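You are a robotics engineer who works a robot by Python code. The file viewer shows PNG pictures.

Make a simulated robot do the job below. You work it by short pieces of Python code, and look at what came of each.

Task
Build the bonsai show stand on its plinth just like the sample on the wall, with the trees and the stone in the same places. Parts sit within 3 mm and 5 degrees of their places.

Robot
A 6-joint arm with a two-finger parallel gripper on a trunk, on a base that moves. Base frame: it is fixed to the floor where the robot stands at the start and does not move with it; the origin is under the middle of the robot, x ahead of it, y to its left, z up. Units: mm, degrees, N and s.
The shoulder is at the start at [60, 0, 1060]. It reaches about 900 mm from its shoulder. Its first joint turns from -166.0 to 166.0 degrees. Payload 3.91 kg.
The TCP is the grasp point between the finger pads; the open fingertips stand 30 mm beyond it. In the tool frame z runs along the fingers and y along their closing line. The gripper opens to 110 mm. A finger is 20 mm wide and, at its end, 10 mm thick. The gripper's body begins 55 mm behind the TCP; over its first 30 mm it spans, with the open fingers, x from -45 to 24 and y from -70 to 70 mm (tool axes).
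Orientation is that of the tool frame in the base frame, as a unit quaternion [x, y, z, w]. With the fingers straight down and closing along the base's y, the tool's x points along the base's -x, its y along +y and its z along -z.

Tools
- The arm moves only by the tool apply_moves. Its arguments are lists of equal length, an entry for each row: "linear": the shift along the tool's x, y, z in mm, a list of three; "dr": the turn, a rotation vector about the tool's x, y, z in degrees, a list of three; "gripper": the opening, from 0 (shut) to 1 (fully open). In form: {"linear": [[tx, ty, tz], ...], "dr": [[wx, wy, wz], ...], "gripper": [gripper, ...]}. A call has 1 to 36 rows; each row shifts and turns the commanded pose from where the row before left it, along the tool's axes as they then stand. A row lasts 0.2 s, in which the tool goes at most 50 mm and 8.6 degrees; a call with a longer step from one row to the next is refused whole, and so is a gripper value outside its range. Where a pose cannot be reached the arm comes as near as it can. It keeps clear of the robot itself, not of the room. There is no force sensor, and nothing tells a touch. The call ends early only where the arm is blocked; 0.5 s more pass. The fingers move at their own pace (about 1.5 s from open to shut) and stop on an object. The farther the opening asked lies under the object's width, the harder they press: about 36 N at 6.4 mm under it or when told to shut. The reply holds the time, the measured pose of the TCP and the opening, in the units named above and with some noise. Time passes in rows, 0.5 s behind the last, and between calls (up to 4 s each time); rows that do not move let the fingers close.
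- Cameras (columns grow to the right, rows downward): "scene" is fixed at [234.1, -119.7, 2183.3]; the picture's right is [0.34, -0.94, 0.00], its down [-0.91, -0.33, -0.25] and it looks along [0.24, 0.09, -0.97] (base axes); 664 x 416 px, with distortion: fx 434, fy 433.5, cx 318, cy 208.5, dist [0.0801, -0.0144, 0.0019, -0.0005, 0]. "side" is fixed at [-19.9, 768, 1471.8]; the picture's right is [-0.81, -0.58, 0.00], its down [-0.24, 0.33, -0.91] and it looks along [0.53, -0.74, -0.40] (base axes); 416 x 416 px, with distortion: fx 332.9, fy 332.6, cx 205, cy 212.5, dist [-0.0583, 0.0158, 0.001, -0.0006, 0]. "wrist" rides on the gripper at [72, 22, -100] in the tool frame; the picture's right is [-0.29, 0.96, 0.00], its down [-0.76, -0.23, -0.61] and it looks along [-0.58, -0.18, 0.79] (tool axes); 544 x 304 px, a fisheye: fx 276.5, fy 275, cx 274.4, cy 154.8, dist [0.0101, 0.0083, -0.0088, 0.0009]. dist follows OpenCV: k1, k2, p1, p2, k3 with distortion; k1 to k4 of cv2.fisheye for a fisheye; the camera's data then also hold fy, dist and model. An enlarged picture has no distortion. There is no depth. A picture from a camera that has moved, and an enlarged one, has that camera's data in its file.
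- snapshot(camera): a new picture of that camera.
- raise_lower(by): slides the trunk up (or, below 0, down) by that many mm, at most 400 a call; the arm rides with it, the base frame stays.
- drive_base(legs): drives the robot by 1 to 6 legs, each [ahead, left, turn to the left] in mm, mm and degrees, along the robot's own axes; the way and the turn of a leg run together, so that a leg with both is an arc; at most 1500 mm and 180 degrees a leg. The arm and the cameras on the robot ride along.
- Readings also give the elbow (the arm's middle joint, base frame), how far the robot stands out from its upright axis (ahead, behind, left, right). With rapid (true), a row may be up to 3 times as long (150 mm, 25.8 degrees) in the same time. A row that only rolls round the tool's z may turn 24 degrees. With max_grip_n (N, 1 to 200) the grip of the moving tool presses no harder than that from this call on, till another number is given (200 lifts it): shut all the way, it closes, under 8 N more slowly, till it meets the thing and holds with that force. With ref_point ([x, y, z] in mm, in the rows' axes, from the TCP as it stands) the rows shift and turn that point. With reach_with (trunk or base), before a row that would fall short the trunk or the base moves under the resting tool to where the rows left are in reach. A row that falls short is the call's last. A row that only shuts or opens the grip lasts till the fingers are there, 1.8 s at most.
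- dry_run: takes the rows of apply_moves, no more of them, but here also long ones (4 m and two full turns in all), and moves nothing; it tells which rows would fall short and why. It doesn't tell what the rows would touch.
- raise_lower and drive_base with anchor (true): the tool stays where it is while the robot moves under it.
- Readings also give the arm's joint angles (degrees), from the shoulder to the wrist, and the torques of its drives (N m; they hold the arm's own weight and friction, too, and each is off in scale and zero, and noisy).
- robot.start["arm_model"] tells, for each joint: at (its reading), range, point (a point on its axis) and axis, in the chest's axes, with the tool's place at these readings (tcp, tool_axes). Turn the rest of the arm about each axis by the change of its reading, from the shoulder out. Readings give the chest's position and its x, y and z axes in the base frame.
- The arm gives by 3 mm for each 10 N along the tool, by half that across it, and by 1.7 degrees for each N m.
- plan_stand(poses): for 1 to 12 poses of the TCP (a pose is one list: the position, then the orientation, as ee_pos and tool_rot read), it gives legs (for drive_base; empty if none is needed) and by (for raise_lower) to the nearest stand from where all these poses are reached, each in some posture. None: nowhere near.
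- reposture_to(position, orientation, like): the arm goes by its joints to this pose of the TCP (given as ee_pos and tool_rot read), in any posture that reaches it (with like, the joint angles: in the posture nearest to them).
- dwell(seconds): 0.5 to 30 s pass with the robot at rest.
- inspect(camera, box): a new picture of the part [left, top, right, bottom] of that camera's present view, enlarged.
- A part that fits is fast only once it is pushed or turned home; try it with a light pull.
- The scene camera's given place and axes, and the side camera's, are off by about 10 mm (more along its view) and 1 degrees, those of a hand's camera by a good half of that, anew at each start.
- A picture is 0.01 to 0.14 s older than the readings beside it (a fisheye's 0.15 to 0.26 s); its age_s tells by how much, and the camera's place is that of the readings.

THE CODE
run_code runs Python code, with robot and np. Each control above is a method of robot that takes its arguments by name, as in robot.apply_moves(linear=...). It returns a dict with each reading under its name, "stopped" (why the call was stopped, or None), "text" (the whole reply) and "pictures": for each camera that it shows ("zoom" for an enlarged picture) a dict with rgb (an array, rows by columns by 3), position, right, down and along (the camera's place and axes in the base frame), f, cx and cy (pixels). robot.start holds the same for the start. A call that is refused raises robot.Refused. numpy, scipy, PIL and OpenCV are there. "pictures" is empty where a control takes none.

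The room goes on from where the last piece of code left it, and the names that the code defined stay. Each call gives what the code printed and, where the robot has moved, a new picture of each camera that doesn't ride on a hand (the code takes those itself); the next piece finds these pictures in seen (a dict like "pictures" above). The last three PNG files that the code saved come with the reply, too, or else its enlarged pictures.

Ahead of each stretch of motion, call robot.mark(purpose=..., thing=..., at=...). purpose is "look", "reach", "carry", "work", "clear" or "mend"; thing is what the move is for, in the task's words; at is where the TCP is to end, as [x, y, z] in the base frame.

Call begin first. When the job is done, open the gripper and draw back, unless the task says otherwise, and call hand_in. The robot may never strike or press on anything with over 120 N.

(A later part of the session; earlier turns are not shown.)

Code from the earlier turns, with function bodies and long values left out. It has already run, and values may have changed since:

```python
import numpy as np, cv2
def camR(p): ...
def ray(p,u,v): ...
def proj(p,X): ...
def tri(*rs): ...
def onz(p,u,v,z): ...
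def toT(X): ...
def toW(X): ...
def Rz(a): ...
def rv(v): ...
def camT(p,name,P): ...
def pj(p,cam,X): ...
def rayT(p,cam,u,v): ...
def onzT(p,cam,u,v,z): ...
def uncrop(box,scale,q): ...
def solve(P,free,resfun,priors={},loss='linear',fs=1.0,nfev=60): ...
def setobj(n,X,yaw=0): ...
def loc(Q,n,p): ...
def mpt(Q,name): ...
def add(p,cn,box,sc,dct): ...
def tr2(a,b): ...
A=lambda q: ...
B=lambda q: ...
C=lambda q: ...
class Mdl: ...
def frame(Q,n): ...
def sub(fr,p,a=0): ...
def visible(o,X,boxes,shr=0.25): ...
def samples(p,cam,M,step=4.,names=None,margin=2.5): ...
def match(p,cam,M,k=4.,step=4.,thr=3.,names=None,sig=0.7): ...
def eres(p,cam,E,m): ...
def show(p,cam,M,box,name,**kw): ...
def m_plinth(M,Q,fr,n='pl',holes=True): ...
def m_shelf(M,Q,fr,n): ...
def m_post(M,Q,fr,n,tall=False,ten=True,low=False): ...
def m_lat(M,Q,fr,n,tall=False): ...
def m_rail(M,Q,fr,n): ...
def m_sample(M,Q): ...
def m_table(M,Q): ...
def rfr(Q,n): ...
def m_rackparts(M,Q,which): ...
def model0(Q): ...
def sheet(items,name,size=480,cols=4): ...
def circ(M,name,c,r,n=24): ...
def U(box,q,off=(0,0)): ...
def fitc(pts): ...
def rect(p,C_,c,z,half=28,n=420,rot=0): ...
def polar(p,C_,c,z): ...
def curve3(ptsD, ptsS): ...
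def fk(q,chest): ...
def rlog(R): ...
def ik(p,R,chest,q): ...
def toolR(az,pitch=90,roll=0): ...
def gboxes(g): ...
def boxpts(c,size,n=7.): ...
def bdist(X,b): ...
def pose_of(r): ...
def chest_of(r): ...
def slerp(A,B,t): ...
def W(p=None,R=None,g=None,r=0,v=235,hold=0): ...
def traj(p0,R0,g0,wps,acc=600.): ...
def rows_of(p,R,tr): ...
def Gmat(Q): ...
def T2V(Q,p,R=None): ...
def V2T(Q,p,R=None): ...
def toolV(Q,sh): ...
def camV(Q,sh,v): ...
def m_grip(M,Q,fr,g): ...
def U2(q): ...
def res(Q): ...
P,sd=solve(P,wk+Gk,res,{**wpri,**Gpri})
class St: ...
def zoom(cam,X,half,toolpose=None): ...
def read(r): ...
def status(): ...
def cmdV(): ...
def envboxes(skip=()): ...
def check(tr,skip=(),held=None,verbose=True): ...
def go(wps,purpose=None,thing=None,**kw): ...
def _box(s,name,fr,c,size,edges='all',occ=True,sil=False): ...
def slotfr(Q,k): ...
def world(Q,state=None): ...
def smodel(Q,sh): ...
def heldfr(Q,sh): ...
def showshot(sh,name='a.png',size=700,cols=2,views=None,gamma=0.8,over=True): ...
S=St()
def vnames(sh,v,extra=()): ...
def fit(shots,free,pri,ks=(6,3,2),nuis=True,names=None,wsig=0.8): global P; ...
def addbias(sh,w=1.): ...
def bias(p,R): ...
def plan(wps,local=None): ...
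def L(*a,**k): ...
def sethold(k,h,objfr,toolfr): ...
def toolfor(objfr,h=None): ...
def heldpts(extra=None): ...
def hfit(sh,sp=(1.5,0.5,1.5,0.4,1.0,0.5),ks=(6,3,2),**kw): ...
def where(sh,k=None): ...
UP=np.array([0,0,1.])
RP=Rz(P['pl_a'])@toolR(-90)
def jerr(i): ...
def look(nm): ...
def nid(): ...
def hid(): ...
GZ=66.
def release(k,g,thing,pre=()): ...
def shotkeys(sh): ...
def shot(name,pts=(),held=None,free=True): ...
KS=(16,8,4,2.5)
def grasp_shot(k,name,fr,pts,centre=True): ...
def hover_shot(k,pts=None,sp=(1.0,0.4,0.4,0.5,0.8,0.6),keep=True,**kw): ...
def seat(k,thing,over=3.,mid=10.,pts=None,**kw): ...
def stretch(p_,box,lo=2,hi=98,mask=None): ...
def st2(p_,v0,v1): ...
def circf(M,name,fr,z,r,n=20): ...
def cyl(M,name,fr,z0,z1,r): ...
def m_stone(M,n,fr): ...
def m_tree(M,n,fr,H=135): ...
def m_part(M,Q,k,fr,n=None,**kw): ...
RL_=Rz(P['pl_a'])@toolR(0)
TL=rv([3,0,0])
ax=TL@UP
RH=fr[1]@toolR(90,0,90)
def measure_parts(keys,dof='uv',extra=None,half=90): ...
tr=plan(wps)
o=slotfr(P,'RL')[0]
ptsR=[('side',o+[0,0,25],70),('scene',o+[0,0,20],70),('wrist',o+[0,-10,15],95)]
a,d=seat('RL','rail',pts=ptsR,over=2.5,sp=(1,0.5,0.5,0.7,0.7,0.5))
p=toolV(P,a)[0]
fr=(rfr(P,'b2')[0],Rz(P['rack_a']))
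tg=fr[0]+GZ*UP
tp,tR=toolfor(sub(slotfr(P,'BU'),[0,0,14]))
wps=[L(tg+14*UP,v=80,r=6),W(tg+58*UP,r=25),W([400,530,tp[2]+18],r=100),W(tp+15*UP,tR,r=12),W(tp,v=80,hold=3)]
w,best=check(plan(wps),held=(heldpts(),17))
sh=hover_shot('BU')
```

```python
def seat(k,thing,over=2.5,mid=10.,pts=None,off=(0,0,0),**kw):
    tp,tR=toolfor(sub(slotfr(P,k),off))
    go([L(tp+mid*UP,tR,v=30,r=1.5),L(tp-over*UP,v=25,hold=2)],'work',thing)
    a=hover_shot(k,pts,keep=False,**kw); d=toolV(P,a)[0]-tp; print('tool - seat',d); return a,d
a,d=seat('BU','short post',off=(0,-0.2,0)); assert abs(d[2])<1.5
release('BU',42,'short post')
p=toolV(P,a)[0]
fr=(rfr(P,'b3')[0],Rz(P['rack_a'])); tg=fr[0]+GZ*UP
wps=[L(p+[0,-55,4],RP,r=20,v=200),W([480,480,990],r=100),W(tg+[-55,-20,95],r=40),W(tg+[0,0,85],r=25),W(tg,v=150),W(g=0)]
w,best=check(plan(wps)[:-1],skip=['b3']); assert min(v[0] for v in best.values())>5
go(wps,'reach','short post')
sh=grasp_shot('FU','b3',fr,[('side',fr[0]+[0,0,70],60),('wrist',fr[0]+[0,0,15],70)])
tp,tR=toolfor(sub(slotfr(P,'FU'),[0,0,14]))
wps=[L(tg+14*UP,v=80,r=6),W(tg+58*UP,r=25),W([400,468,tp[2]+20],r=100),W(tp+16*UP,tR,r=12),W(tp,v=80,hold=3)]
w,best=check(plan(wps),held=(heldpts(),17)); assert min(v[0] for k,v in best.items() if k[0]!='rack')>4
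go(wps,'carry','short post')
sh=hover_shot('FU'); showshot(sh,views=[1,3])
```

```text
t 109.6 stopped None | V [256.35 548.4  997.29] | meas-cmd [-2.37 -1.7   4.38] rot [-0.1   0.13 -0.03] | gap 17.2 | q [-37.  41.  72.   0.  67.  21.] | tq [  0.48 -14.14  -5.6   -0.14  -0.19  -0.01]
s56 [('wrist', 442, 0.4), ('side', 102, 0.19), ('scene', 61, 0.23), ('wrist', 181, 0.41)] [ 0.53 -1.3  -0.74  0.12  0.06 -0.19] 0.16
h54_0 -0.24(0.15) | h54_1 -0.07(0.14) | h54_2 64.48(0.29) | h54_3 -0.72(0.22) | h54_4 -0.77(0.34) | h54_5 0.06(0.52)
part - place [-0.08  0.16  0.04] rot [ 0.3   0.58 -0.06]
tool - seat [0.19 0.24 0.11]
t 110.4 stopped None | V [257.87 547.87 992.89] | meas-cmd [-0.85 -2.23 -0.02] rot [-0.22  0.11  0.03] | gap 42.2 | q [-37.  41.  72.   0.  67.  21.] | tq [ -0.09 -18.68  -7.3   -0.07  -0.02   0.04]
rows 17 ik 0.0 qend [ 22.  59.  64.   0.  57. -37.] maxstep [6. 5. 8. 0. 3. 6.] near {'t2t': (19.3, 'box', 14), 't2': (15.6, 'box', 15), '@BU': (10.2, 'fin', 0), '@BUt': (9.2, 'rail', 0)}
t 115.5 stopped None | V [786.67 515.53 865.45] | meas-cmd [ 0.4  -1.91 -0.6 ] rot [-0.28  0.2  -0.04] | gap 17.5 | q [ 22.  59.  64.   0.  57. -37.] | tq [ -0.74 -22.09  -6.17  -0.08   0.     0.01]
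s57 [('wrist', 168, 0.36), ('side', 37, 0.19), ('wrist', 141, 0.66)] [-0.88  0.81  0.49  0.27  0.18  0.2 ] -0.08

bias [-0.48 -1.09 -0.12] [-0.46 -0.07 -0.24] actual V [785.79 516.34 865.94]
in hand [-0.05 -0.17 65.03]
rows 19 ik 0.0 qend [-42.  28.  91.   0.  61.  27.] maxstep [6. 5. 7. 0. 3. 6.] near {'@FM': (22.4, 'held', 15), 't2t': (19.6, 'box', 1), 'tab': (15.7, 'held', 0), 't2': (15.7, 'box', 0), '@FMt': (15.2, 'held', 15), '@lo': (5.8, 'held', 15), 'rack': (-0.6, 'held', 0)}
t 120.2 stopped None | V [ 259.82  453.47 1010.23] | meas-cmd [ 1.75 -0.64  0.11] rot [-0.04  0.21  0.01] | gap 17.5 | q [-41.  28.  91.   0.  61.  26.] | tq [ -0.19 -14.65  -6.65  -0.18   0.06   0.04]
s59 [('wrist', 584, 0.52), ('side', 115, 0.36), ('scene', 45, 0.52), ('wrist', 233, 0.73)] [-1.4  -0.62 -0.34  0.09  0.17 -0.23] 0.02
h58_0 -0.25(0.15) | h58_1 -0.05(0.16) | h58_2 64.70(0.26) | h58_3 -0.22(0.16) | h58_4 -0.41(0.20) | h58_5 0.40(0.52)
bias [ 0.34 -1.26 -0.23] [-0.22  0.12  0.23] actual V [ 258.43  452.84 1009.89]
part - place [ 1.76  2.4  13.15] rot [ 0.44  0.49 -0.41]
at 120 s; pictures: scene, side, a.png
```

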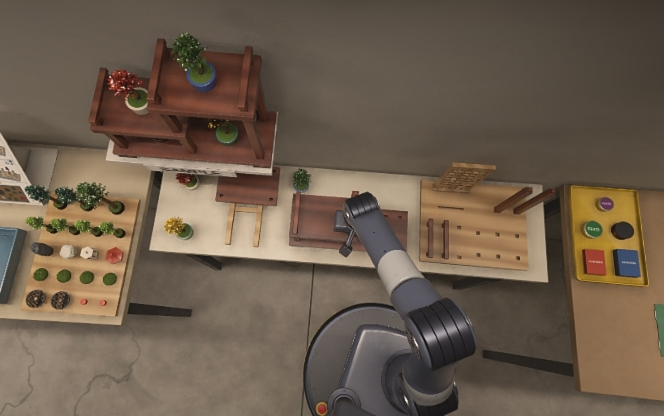

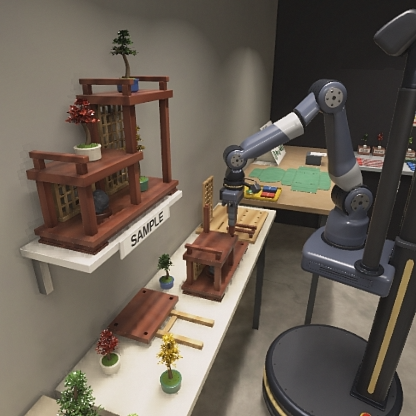

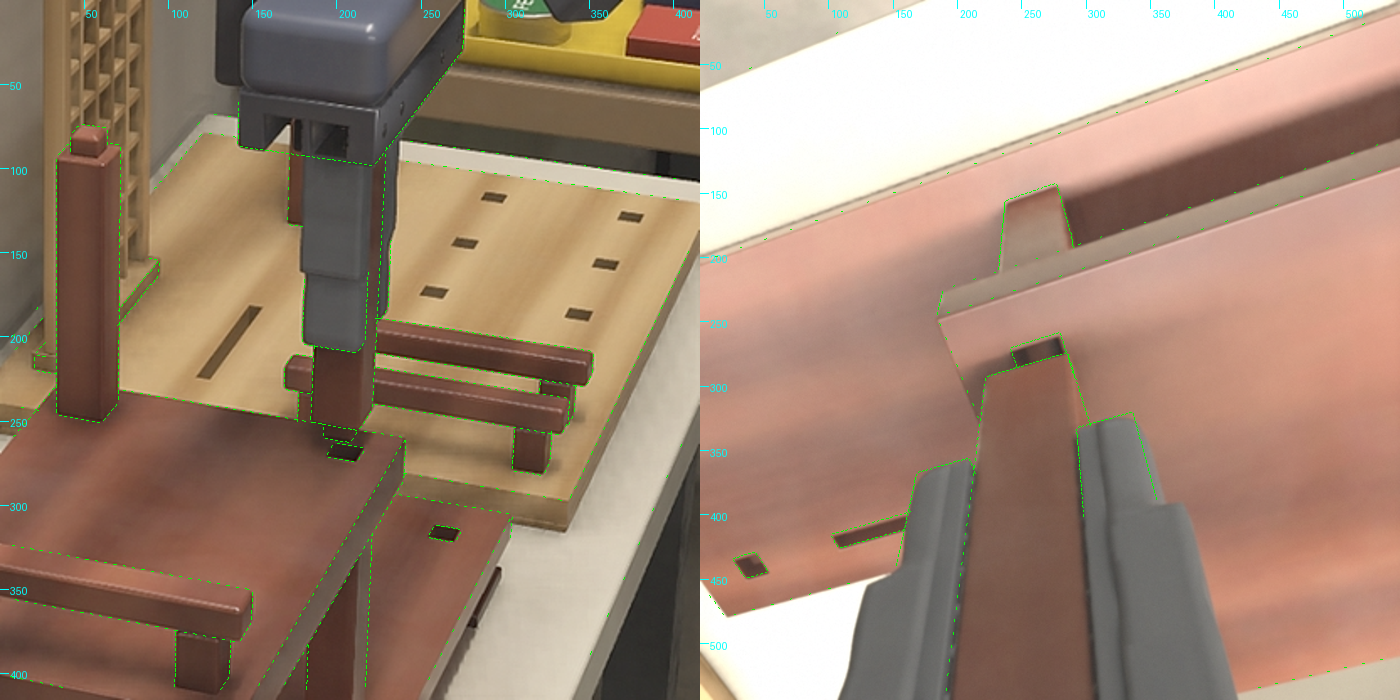

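```python
def seat(k,thing,over=2.5,mid=10.,pts=None,off=(0,0,0),**kw):
    tp,tR=toolfor(sub(slotfr(P,k),off)); e=np.linalg.norm((T2V(P,S.cp+S.bt[-1][3])-tp)[:2])
    go([L(tp+mid*UP,tR,v=30,r=1.5) if e<1.5 else L(tp+(mid+0.5)*UP,tR,v=30,hold=1),L(tp-over*UP,v=25,hold=2)],'work',thing)
    a=hover_shot(k,pts,keep=False,**kw); d=toolV(P,a)[0]-tp; print('tool - seat',d); return a,d
a,d=seat('FU','short post',off=(0,-0.1,0)); assert abs(d[2])<1.5
release('FU',42,'short post')
p=toolV(P,a)[0]
fr=rfr(P,'LT'); frt=(fr[0],TL@fr[1]); Rg=TL@RL_; tg=fr[0]+204*ax
wps=[L(p+[0,-48,6],RP,r=18,v=200),W([370,415,1035],slerp(RP,Rg,0.25),r=60),W(tg+75*ax+[-30,-50,0],slerp(RP,Rg,0.95),46,r=40),W(tg+68*ax,Rg,r=12),W(tg+52*ax,v=100,hold=3)]
w,best=check(plan(wps)); assert min(v[0] for k,v in best.items())>5
go(wps,'reach','tall lattice')
sh=shot(nid(),[('side',fr[0]+[0,0,250],90),('scene',fr[0]+[0,0,200],70),('wrist',fr[0]+[0,0,190],80)]); fit([sh],[],{},ks=KS); addbias(sh); print(toolV(P,sh)[0]-(tg+52*ax))
showshot(sh)
```

```text
t 121.7 stopped None | V [257.72 450.41 997.03] | meas-cmd [ 1.96 -1.7   2.57] rot [0.24 0.07 0.09] | gap 17.5 | q [-42.  29.  92.  -0.  60.  27.] | tq [ -0.54 -11.97  -4.47   0.14   0.31   0.06]
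s60 [('wrist', 574, 0.51), ('side', 90, 0.28), ('scene', 36, 0.29), ('wrist', 199, 0.65)] [-1.8  -0.45 -0.24  0.06  0.03 -0.23] 0.0
h58_0 0.05(0.25) | h58_1 -0.10(0.21) | h58_2 64.95(0.38) | h58_3 -0.60(0.25) | h58_4 -0.26(0.42) | h58_5 0.19(0.55)
part - place [ 0.01 -0.8  -0.19] rot [0.28 0.27 0.3 ]
tool - seat [-0.18 -0.88  0.06]
t 122.5 stopped None | V [255.78 449.4  994.43] | meas-cmd [ 0.01 -2.71 -0.03] rot [0.25 0.1  0.04] | gap 42.3 | q [-42.  29.  92.  -0.  59.  27.] | tq [ -0.28 -13.59  -6.5   -0.09   0.06  -0.01]
rows 18 ik 0.0 qend [  -2.   48.   50.    1.   80. -104.] maxstep [ 6.  6. 10.  0.  4. 14.] near {'LT': (12.3, 'tip', 17), '@FU': (11.7, 'fin', 0), '@FUt': (11.2, 'rail', 0), 'wall': (9.9, 'rail', 17)}
t 126.8 stopped None | V [ 581.96  643.37 1055.45] | meas-cmd [-0.23 -1.96  0.01] rot [-0.08  0.13 -0.32] | gap 46.2 | q [  -2.   47.   50.    1.   79. -103.] | tq [  0.01 -20.95  -7.72  -0.1   -0.1    0.02]
s61 [('wrist', 284, 0.51), ('side', 66, 0.23), ('scene', 37, 0.42), ('wrist', 333, 0.59)] [-0.77  0.13  0.14  0.01  0.09 -0.19] 0.26

bias [-1.   -1.82  0.16] [-0.08  0.03 -0.14] actual V [ 581.19  643.5  1055.59]
[ 0.03  0.18 -0.96]
at 127 s; pictures: scene, side, a.png
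```

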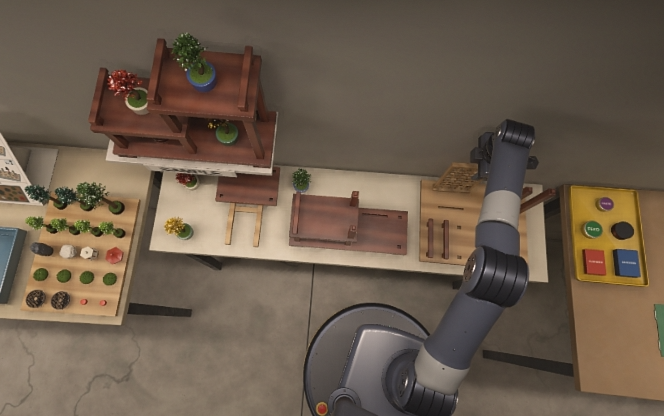

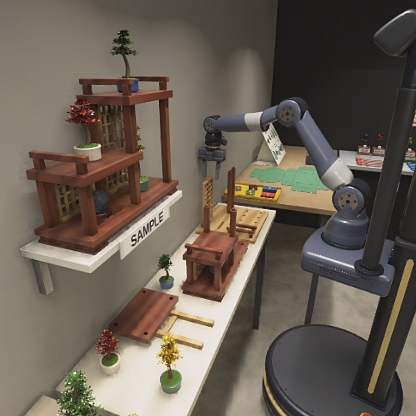

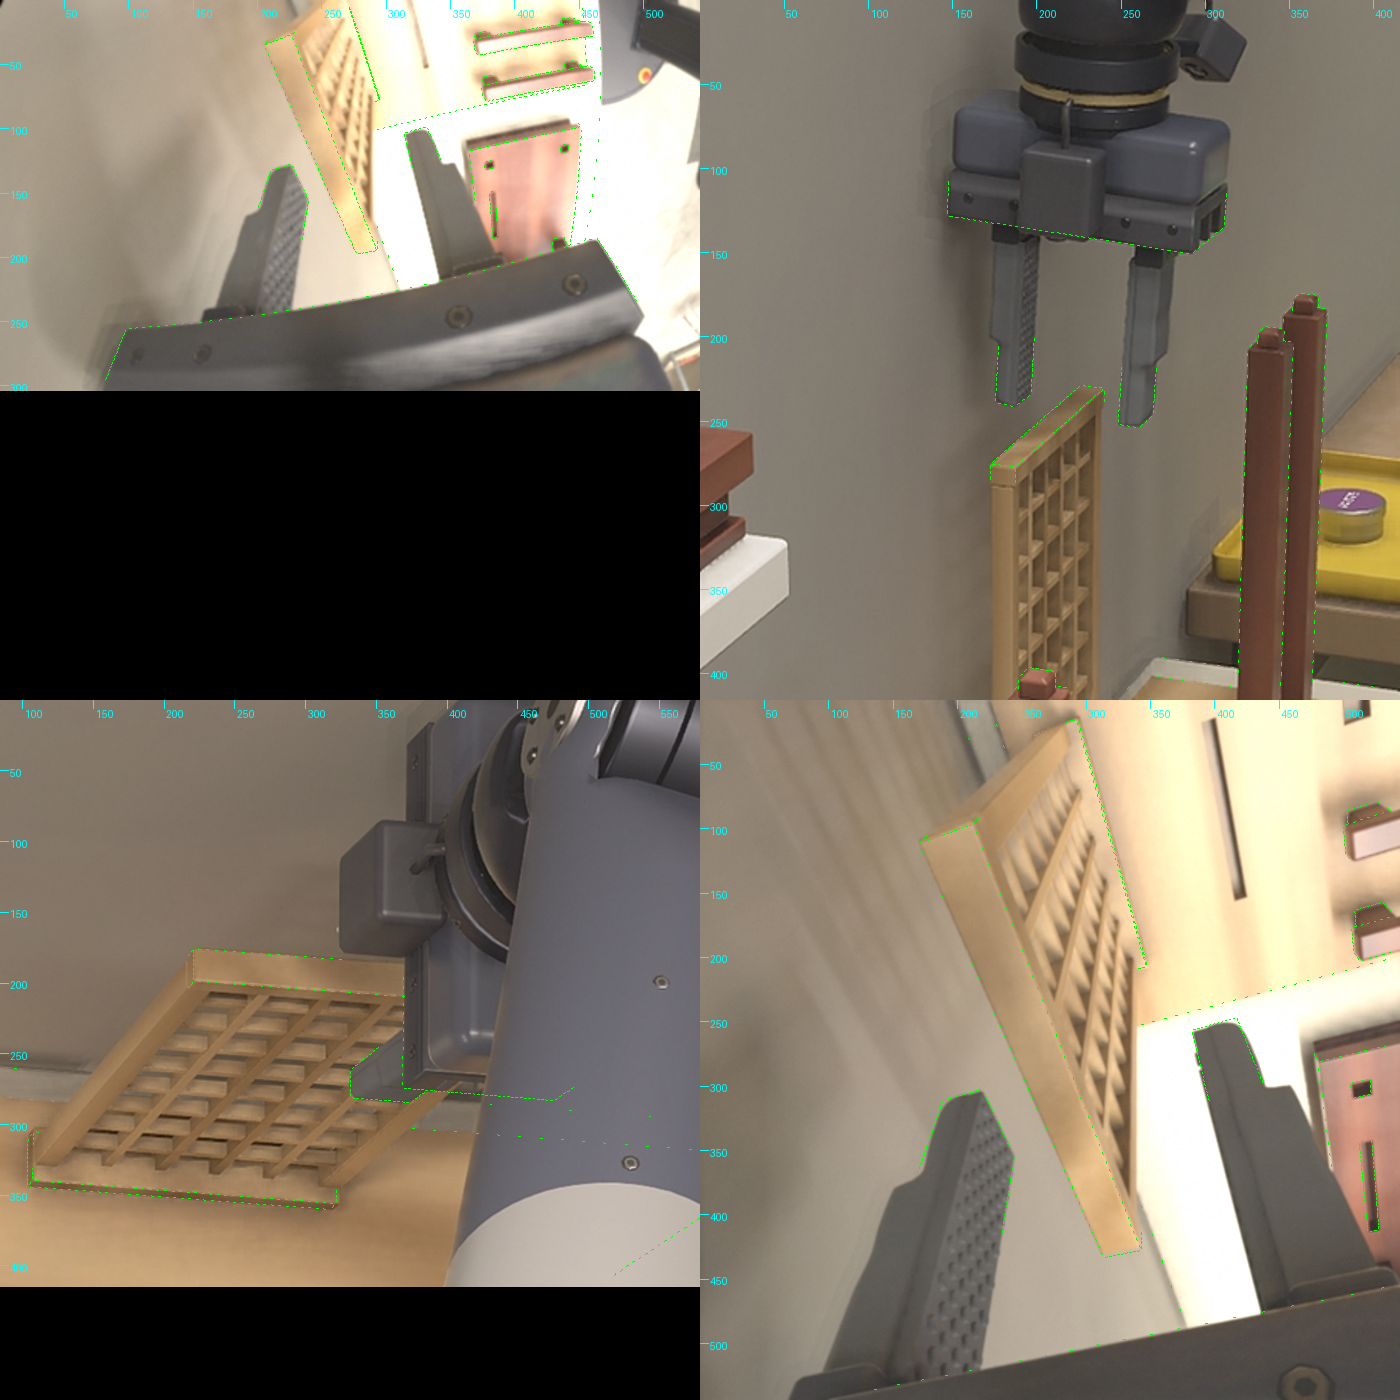

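```python
go([L(tg,Rg,v=100),W(g=0)],'reach','tall lattice')
S.rack.remove('LT')
sh=shot(nid(),[('side',fr[0]+[0,0,130],140),('scene',fr[0]+[0,0,110],80),('wrist',fr[0]+[10,0,150],95)])
b,br=S.bt[-1][3:5]; sethold('LT',hid(),(fr[0]+[0,0,0.5],frt[1]),T2V(P,S.cp+b,rv(br)@S.cR)); sh['held']=S.held
hfit(sh,sp=(1.5,1.5,1.0,1.,0.5,0.5),ks=KS); print(heldfr(P,sh)[0]-fr[0],rlog(heldfr(P,sh)[1]@fr[1].T))
showshot(sh)
S.h0={k:P[k] for k in S.h0}
tp,tR=toolfor(sub(slotfr(P,'LT'),[6,0,15]))
wps=[L(tg+16*ax,v=70,r=6),W(tg+48*ax+[-5,-8,0],r=25),W([480,570,tg[2]+46],tR,r=60),W(tp+[30,0,8],r=20,v=150),W(tp,v=60,hold=3)]
w,best=check(plan(wps),held=(heldpts(),11))
```

```text
t 128.9 stopped None | V [ 580.57  646.22 1002.95] | meas-cmd [-1.59 -1.64 -1.52] rot [-0.21  0.21 -0.02] | gap 10.9 | q [  -2.   50.   54.    1.   73. -104.] | tq [  0.16 -21.42  -7.88  -0.1   -0.12   0.04]
s62 [('wrist', 269, 0.43), ('side', 80, 0.33), ('scene', 110, 0.17), ('wrist', 255, 0.49)] [-0.08 -0.08  0.63 -0.08  0.08 -0.19] 0.11
h63_0 1.16(0.31) | h63_1 -0.78(0.19) | h63_2 203.11(0.32) | h63_3 0.24(0.05) | h63_4 0.05(0.08) | h63_5 0.15(0.09)
[ 0.08  0.08 -0.17] [3.02 0.06 0.14]
rows 15 ik 0.0 qend [-28.  35.  76.   0.  70. -78.] maxstep [4. 5. 7. 0. 2. 4.] near {'@BMt': (23.5, 'held', 14), '@BUt': (23.4, 'held', 11), 'tab': (22.4, 'held', 0), '@BM': (19.8, 'held', 14), '@BU': (19.7, 'held', 11), 'r1': (15.5, 'held', 6), 'pl': (14.6, 'held', 11), '@lo': (10.5, 'held', 11), 'wall': (7.6, 'rail', 0), 'rack': (6.2, 'held', 0)}
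at 129 s; pictures: scene, side, a.png
```

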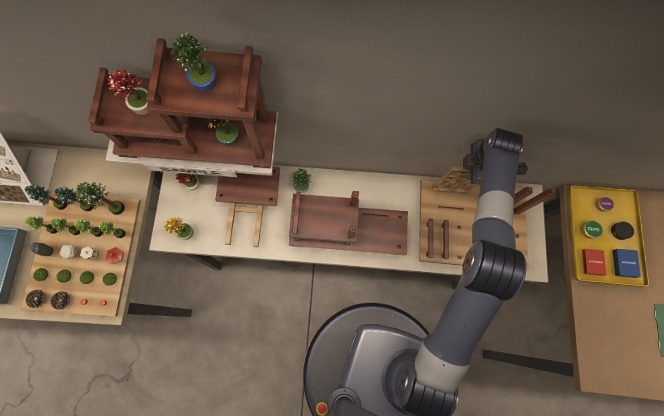

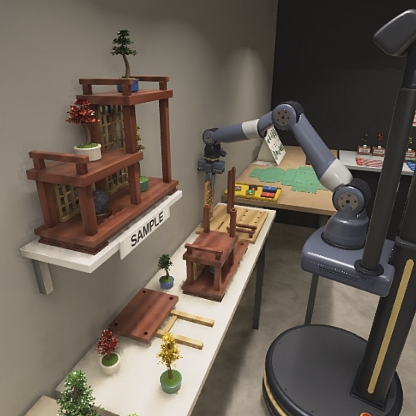

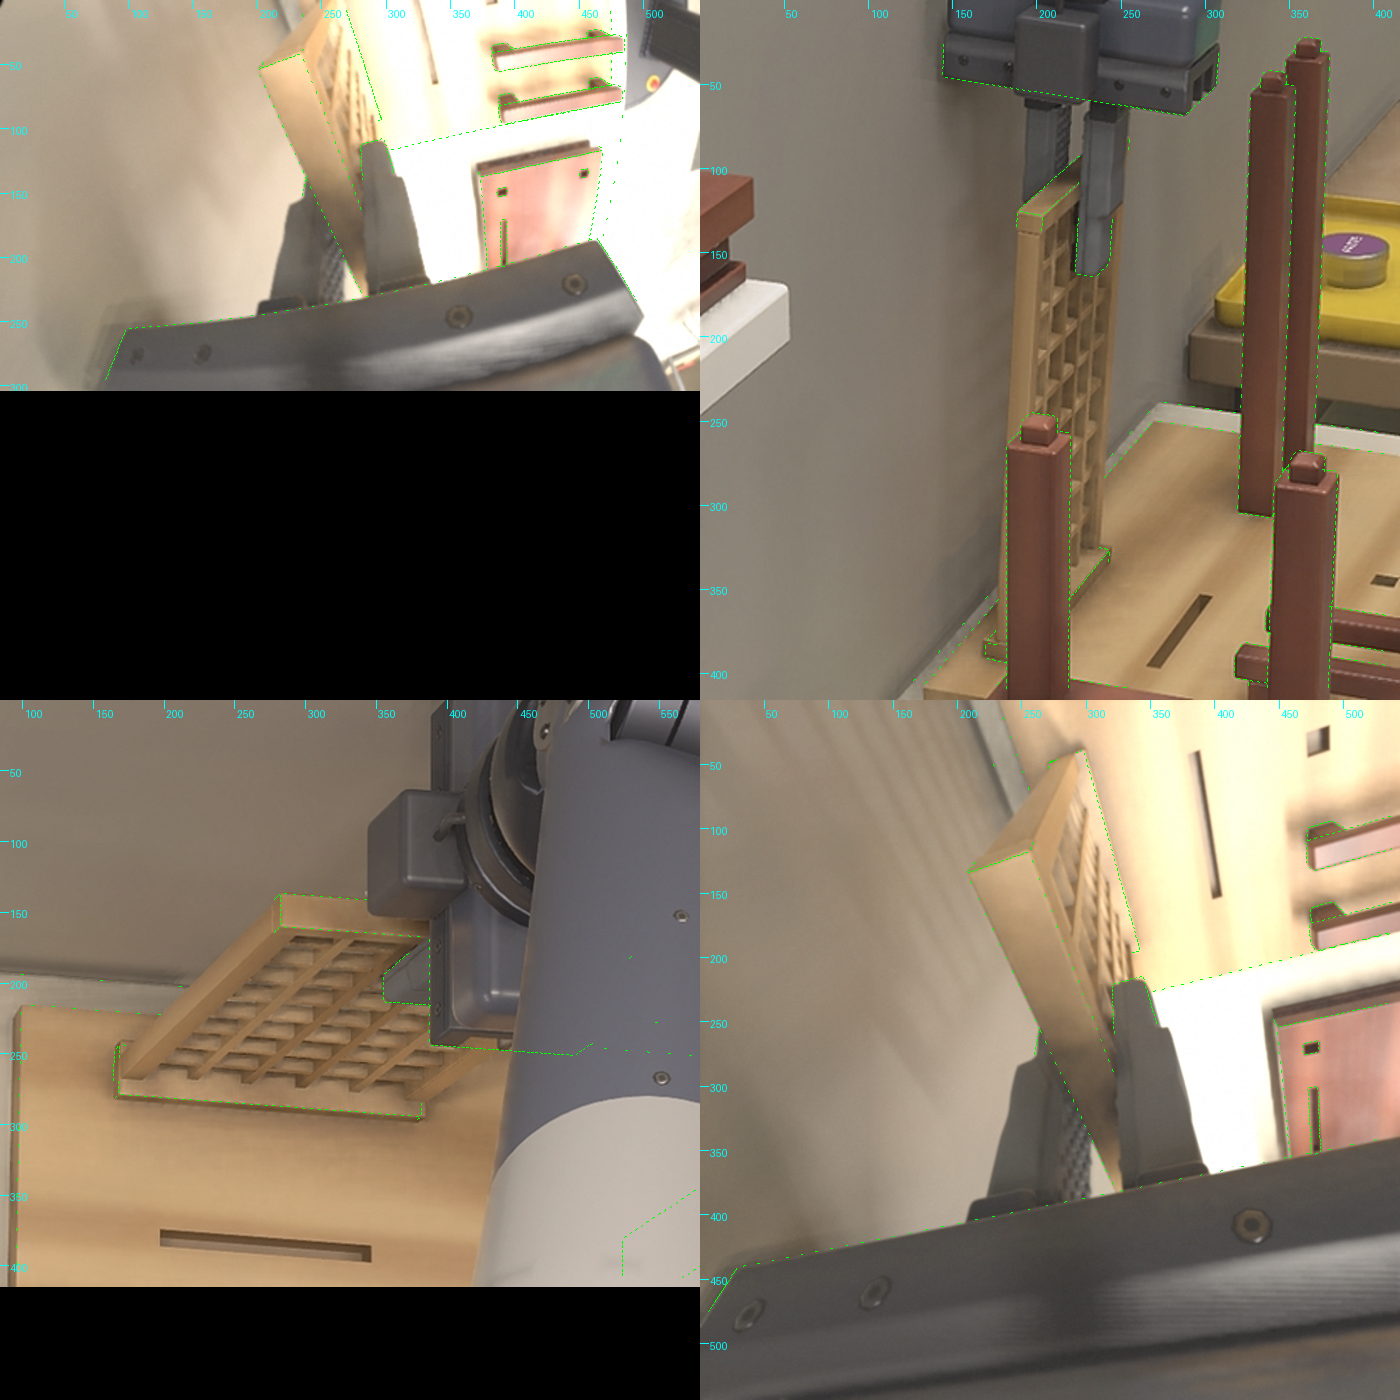

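```python
addbias(sh)
go(wps,'carry','tall lattice')
o=slotfr(P,'LT')[0]
ptsL=[('side',o+[0,0,140],140),('side',o+[0,0,20],40),('scene',o+[0,0,110],80),('wrist',o+[20,0,120],110)]
sh=hover_shot('LT',ptsL,sp=(1.5,1.5,0.5,0.7,0.7,0.5)); showshot(sh,views=[1,2,3,4])
```

```text
bias [-1.67 -1.72 -0.89] [-0.29  0.13  0.16] actual V [ 580.48  646.14 1003.58]
t 132.4 stopped None | V [ 343.66  546.44 1033.66] | meas-cmd [ 0.4  -1.79  0.33] rot [-0.07 -0.06  0.06] | gap 10.9 | q [-28.  34.  76.  -0.  70. -78.] | tq [ -0.1  -16.76  -7.68  -0.13   0.     0.02]
s64 [('wrist', 217, 0.4), ('side', 79, 0.18), ('scene', 137, 0.13), ('wrist', 304, 0.39)] [-2.41 -1.08 -0.08 -0.04  0.08 -0.07] -0.03
h63_0 0.80(0.33) | h63_1 -0.36(0.13) | h63_2 203.33(0.29) | h63_3 0.11(0.04) | h63_4 -0.14(0.09) | h63_5 0.10(0.09)
bias [-2.01 -2.86  0.25] [-0.11 -0.14  0.12] actual V [ 341.25  545.36 1033.59]
part - place [ 5.86 -0.68 15.29] rot [-0.01 -0.04  0.09]
at 132 s; pictures: scene, side, a.png
```

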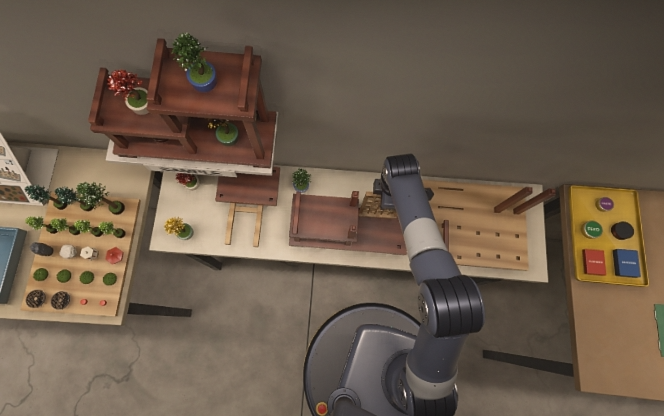

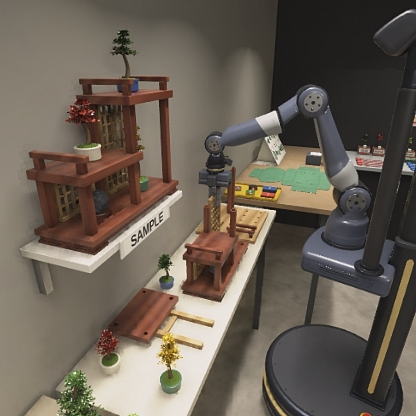

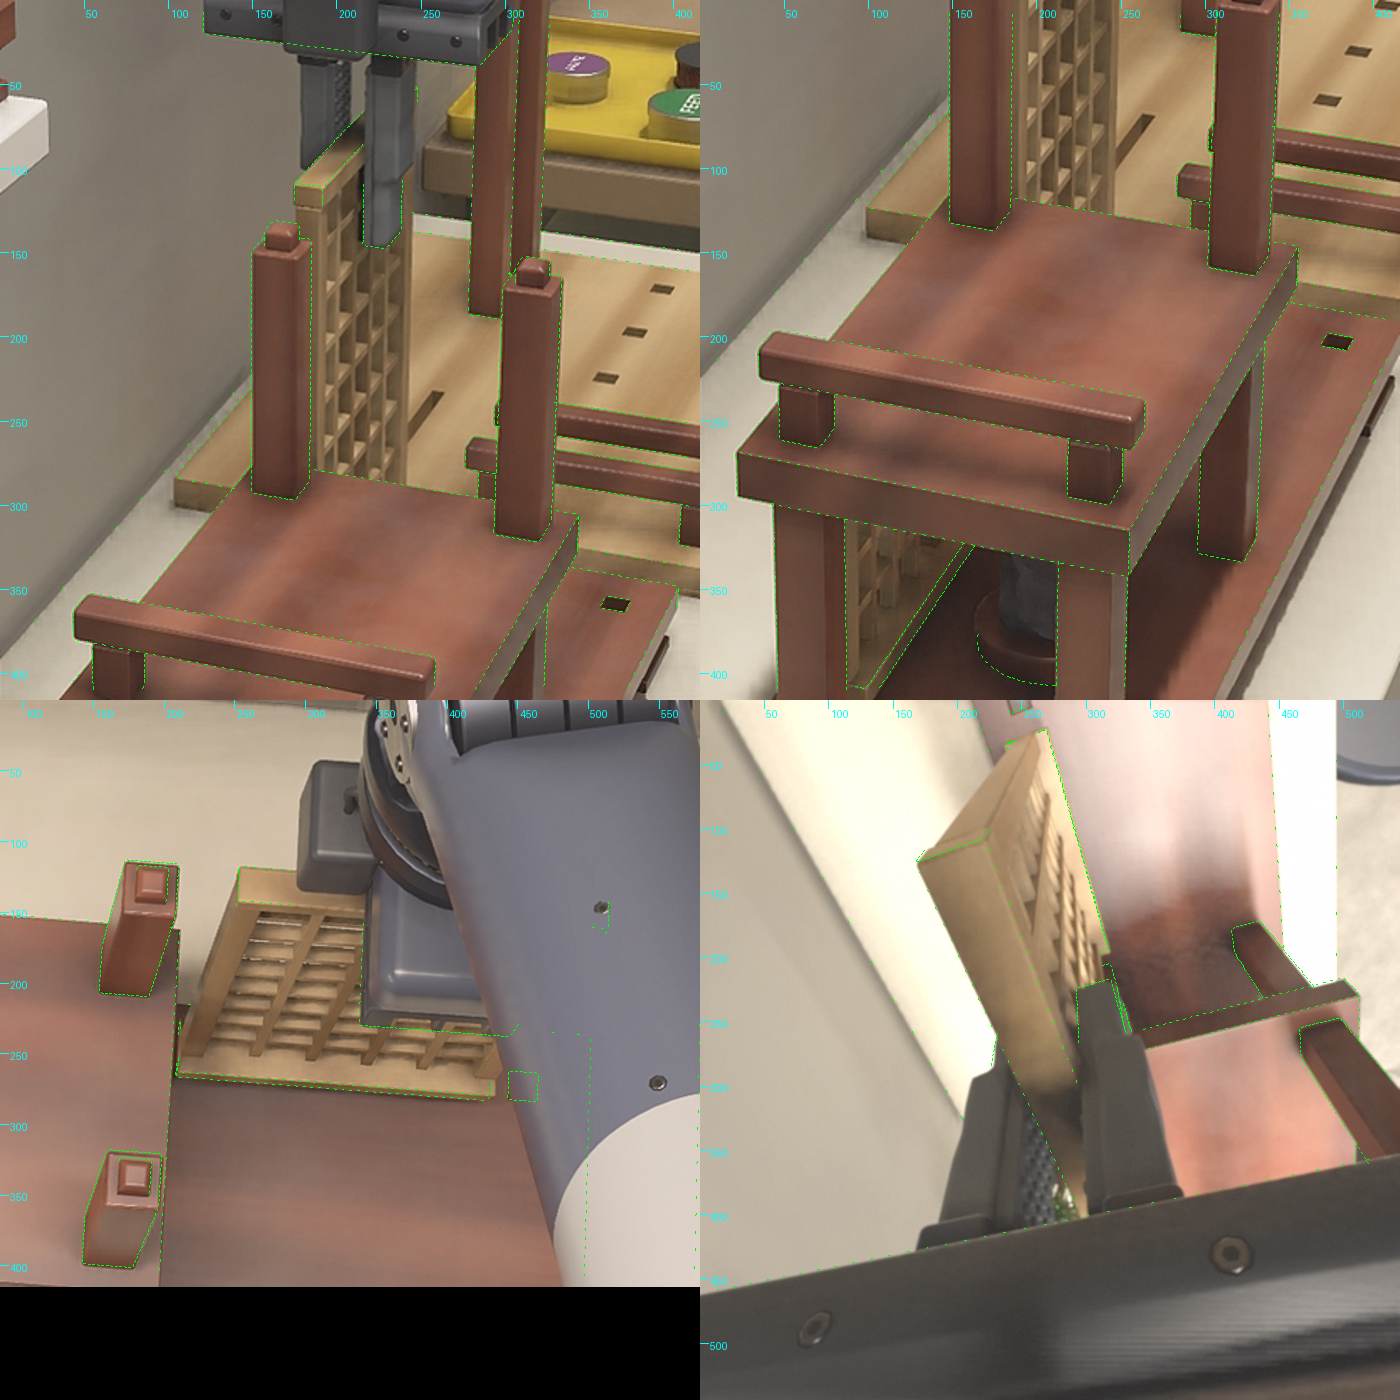

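```python
tp,tR=toolfor(sub(slotfr(P,'LT'),[0,0,11.5]))
go([L(tp,tR,v=25,hold=3)],'carry','tall lattice')
ptsL=[ptsL[0],ptsL[2],ptsL[3]]
sh=hover_shot('LT',ptsL,sp=(1.5,1.5,0.5,0.7,0.7,0.5))
a,d=seat('LT','tall lattice',pts=ptsL,mid=9.5,sp=(1.5,1.5,0.5,0.7,0.7,0.5)); showshot(a,views=[1,2])
```

```text
t 133.5 stopped None | V [ 337.22  547.93 1029.06] | meas-cmd [-0.31 -0.98 -0.48] rot [-0.16 -0.01  0.22] | gap 10.9 | q [-28.  35.  76.  -0.  69. -77.] | tq [ -0.21 -17.03  -7.73  -0.11  -0.02   0.02]
s65 [('wrist', 231, 0.36), ('side', 82, 0.2), ('scene', 127, 0.14), ('wrist', 303, 0.41)] [-1.02 -2.19  0.65  0.02  0.14  0.01] -0.05
h63_0 1.51(0.53) | h63_1 -0.41(0.13) | h63_2 203.35(0.29) | h63_3 0.13(0.04) | h63_4 0.05(0.14) | h63_5 0.12(0.09)
bias [-1.33 -3.17  0.17] [-0.14 -0.15  0.21] actual V [ 336.2   545.74 1029.72]
part - place [ 1.44 -0.34 11.4 ] rot [-0.01 -0.2   0.08]
t 134.6 stopped None | V [ 335.88  546.11 1016.67] | meas-cmd [-0.92 -3.1   1.01] rot [-0.05 -0.01  0.11] | gap 10.9 | q [-28.  36.  77.   0.  67. -77.] | tq [  0.01 -16.19  -6.29  -0.17   0.01   0.05]
s66 [('wrist', 214, 0.35), ('side', 80, 0.19), ('scene', 84, 0.18), ('wrist', 279, 0.45)] [-0.09 -0.54  0.93 -0.1   0.15 -0.16] -0.07
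h63_0 2.17(0.52) | h63_1 -0.31(0.16) | h63_2 203.22(0.30) | h63_3 0.11(0.05) | h63_4 0.20(0.14) | h63_5 0.14(0.11)
part - place [ 1.01 -0.59 -0.61] rot [-0.02 -0.15  0.03]
tool - seat [ 0.33 -0.47 -0.74]
at 135 s; pictures: scene, side, a.png
```

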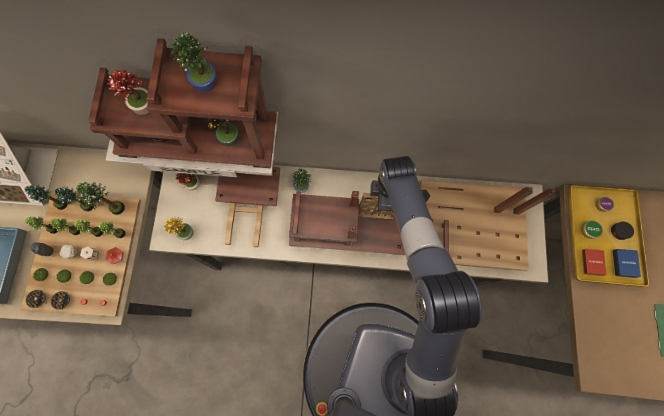

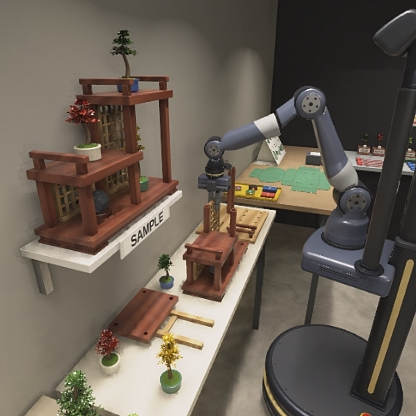

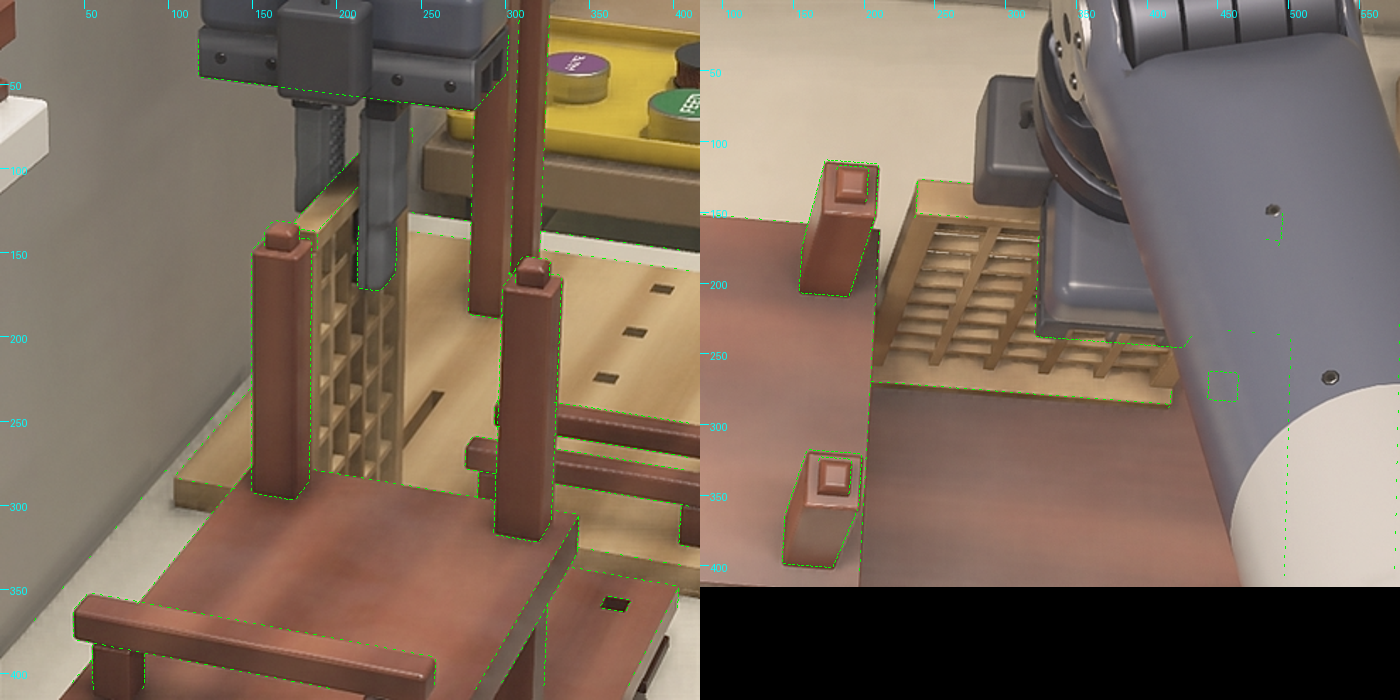

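```python
release('LT',42,'tall lattice')
p=toolV(P,a)[0]
GT=183.
fr=(rfr(P,'t1')[0],Rz(P['rack_a'])); tg=fr[0]+GT*UP
wps=[L(p+[6,0,66],RL_,42,r=22,v=180),W(tg+[-90,-5,92],r=60),W(tg+[0,0,88],r=25),W(tg,v=140),W(g=0)]
w,best=check(plan(wps)[:-1],skip=['t1']); assert min(v[0] for v in best.values())>5
go(wps,'reach','tall post')
sh=grasp_shot('BR','t1',fr,[('side',fr[0]+[0,0,150],130),('scene',fr[0]+[0,0,100],70),('wrist',fr[0]+[20,0,100],90)])
showshot(sh)
tp,tR=toolfor(sub(slotfr(P,'BR'),[0,0,14]))
wps=[L(tg+14*UP,v=80,r=6),W(tg+52*UP+[-8,0,0],r=25),W([520,560,tg[2]+50],r=60),W(tp+[14,0,14],tR,r=12,v=150),W(tp,v=60,hold=3)]
w,best=check(plan(wps),held=(heldpts(),17))
```

```text
t 135.4 stopped None | V [ 336.75  545.87 1015.56] | meas-cmd [-0.05 -3.35 -0.09] rot [-0.2  -0.03  0.13] | gap 41.7 | q [-28.  36.  77.   0.  67. -77.] | tq [ -0.44 -16.65  -7.33  -0.13  -0.06   0.06]
rows 14 ik 0.0 qend [  13.   55.   49.    0.   76. -118.] maxstep [6. 4. 7. 0. 5. 6.] near {'@LT': (12.1, 'tip', 0)}
t 140.1 stopped None | V [729.4  594.74 983.73] | meas-cmd [ 1.68 -3.93 -0.2 ] rot [-0.13 -0.12 -0.08] | gap 17.4 | q [  13.   54.   51.    0.   75. -118.] | tq [ -0.94 -21.48  -7.57  -0.14   0.33   0.07]
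s67 [('wrist', 269, 0.56), ('side', 53, 0.43), ('scene', 45, 0.6), ('wrist', 316, 0.57)] [-1.56  0.43 -0.12  0.05  0.18 -0.24] 0.33

bias [ 0.13 -3.49 -0.32] [-0.08 -0.3   0.15] actual V [727.84 595.17 983.61]
in hand [ -1.95  -1.25 182.7 ]
rows 15 ik 0.0 qend [-19.  35.  80.  -0.  65. -87.] maxstep [4. 5. 7. 0. 3. 4.] near {'r2': (23.2, 'held', 5), 'tab': (15.8, 'held', 0), '@LTf': (15.4, 'held', 14), 'r1': (14.3, 'held', 7), '@LT': (13.7, 'held', 11), 'pl': (6.6, 'held', 11), 'rack': (-0.4, 'held', 0)}
at 140 s; pictures: scene, side, a.png
```

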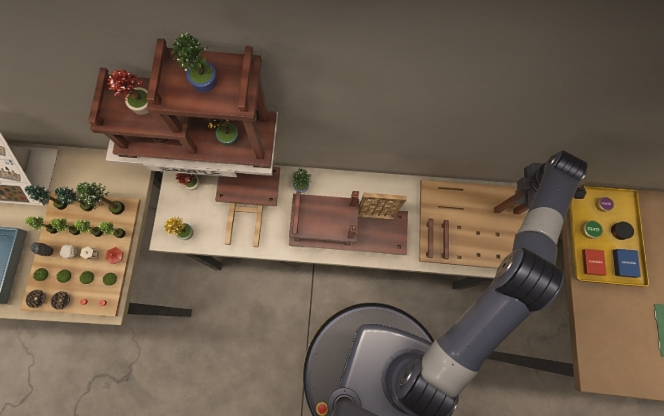

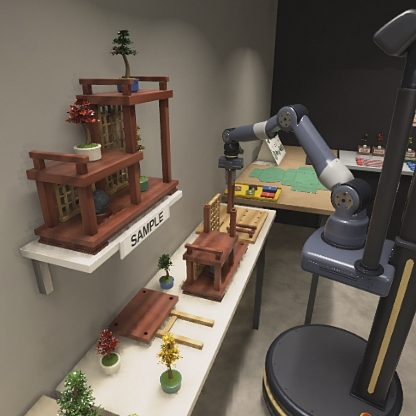

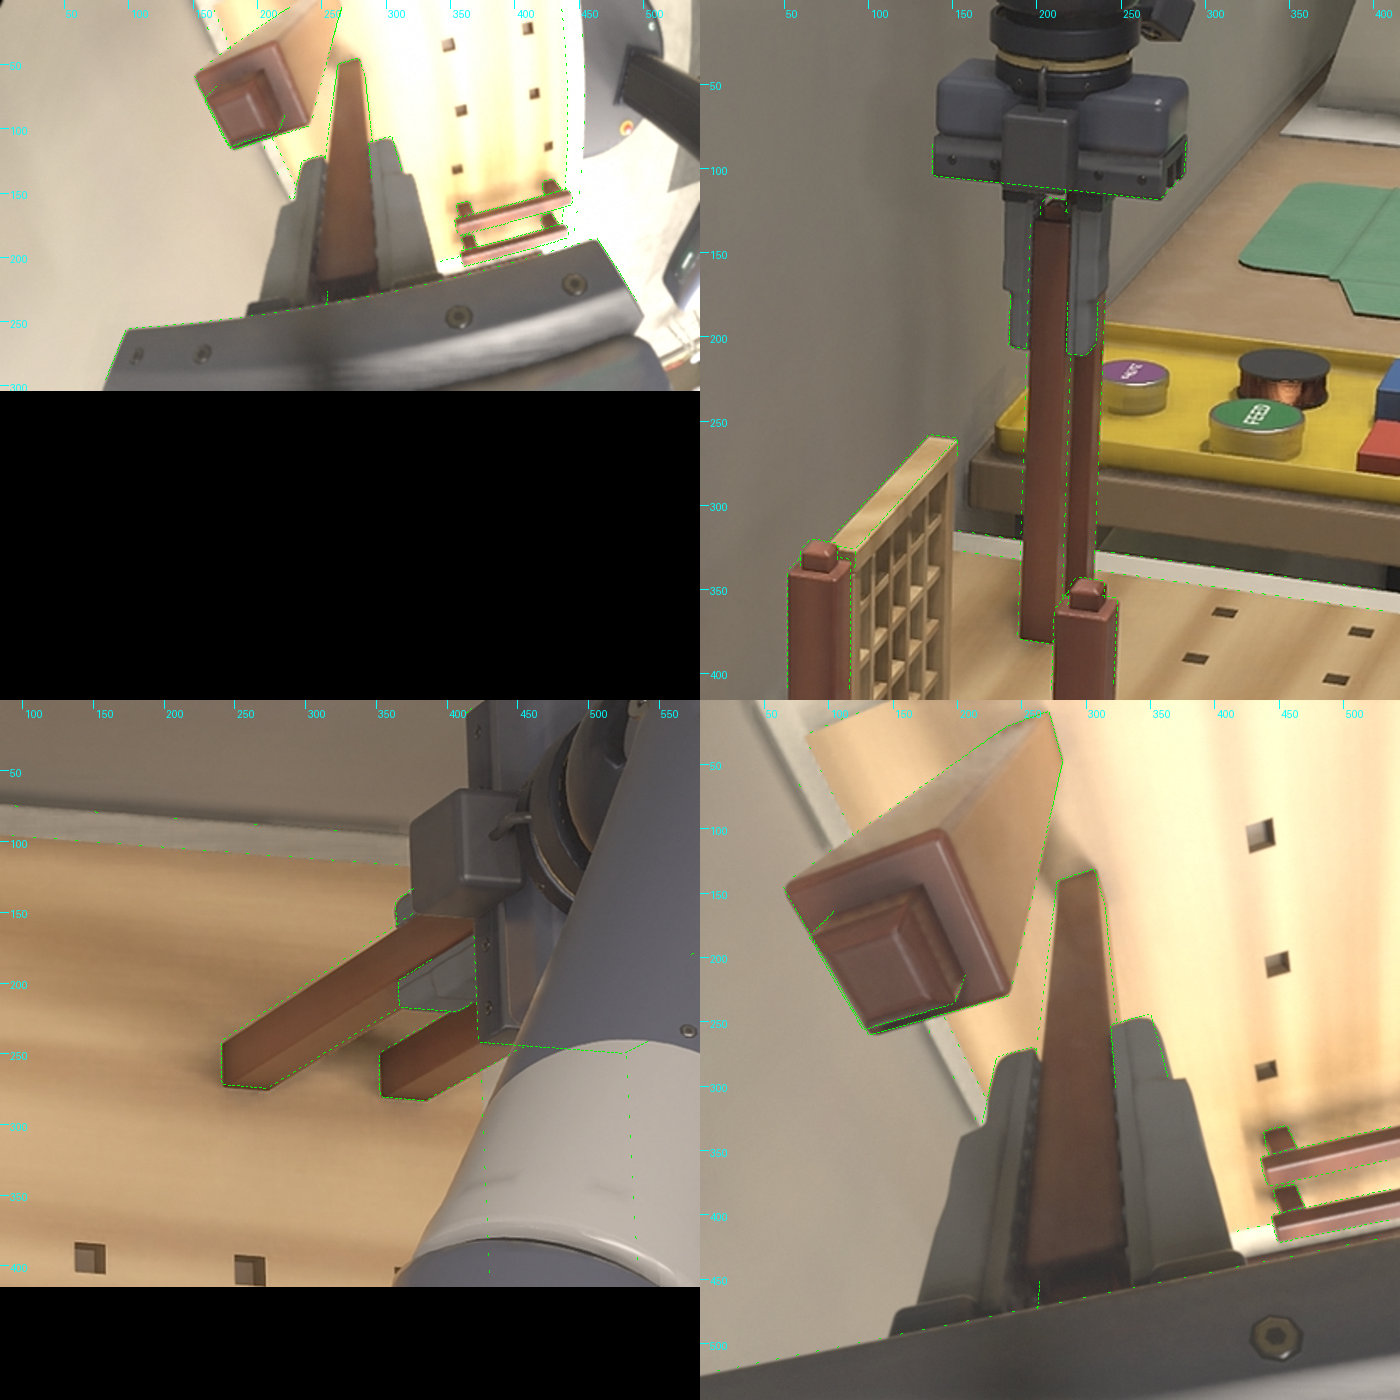

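```python
go(wps,'carry','tall post')
o=slotfr(P,'BR')[0]
ptsT=[('side',o+[0,0,150],140),('scene',o+[0,0,90],70),('wrist',o+[10,0,100],90),('wrist',o+[0,0,10],45)]
sh=hover_shot('BR',ptsT,sp=(1.5,1.0,0.4,0.5,0.5,0.6)); showshot(sh,views=[1,2,3,4])
```

```text
t 144.0 stopped None | V [ 417.62  546.21 1011.04] | meas-cmd [-2.19 -2.09 -0.48] rot [-0.39  0.13 -0.17] | gap 17.4 | q [-19.  34.  80.   0.  66. -86.] | tq [  0.38 -16.64  -7.02  -0.12   0.02   0.  ]
s69 [('wrist', 217, 0.58), ('side', 87, 0.24), ('scene', 69, 0.31), ('wrist', 307, 0.53), ('wrist', 113, 0.7)] [-1.19  0.15  0.29 -0.03  0.19 -0.37] 0.0
h68_0 -2.10(0.10) | h68_1 -0.13(0.07) | h68_2 182.88(0.28) | h68_3 0.01(0.06) | h68_4 0.53(0.09) | h68_5 -0.54(0.37)
bias [-3.38 -1.94 -0.18] [-0.42 -0.06  0.21] actual V [ 416.43  546.35 1011.33]
part - place [-2.21  0.18 13.47] rot [-0.28 -0.46  0.61]
at 144 s; pictures: scene, side, a.png
```

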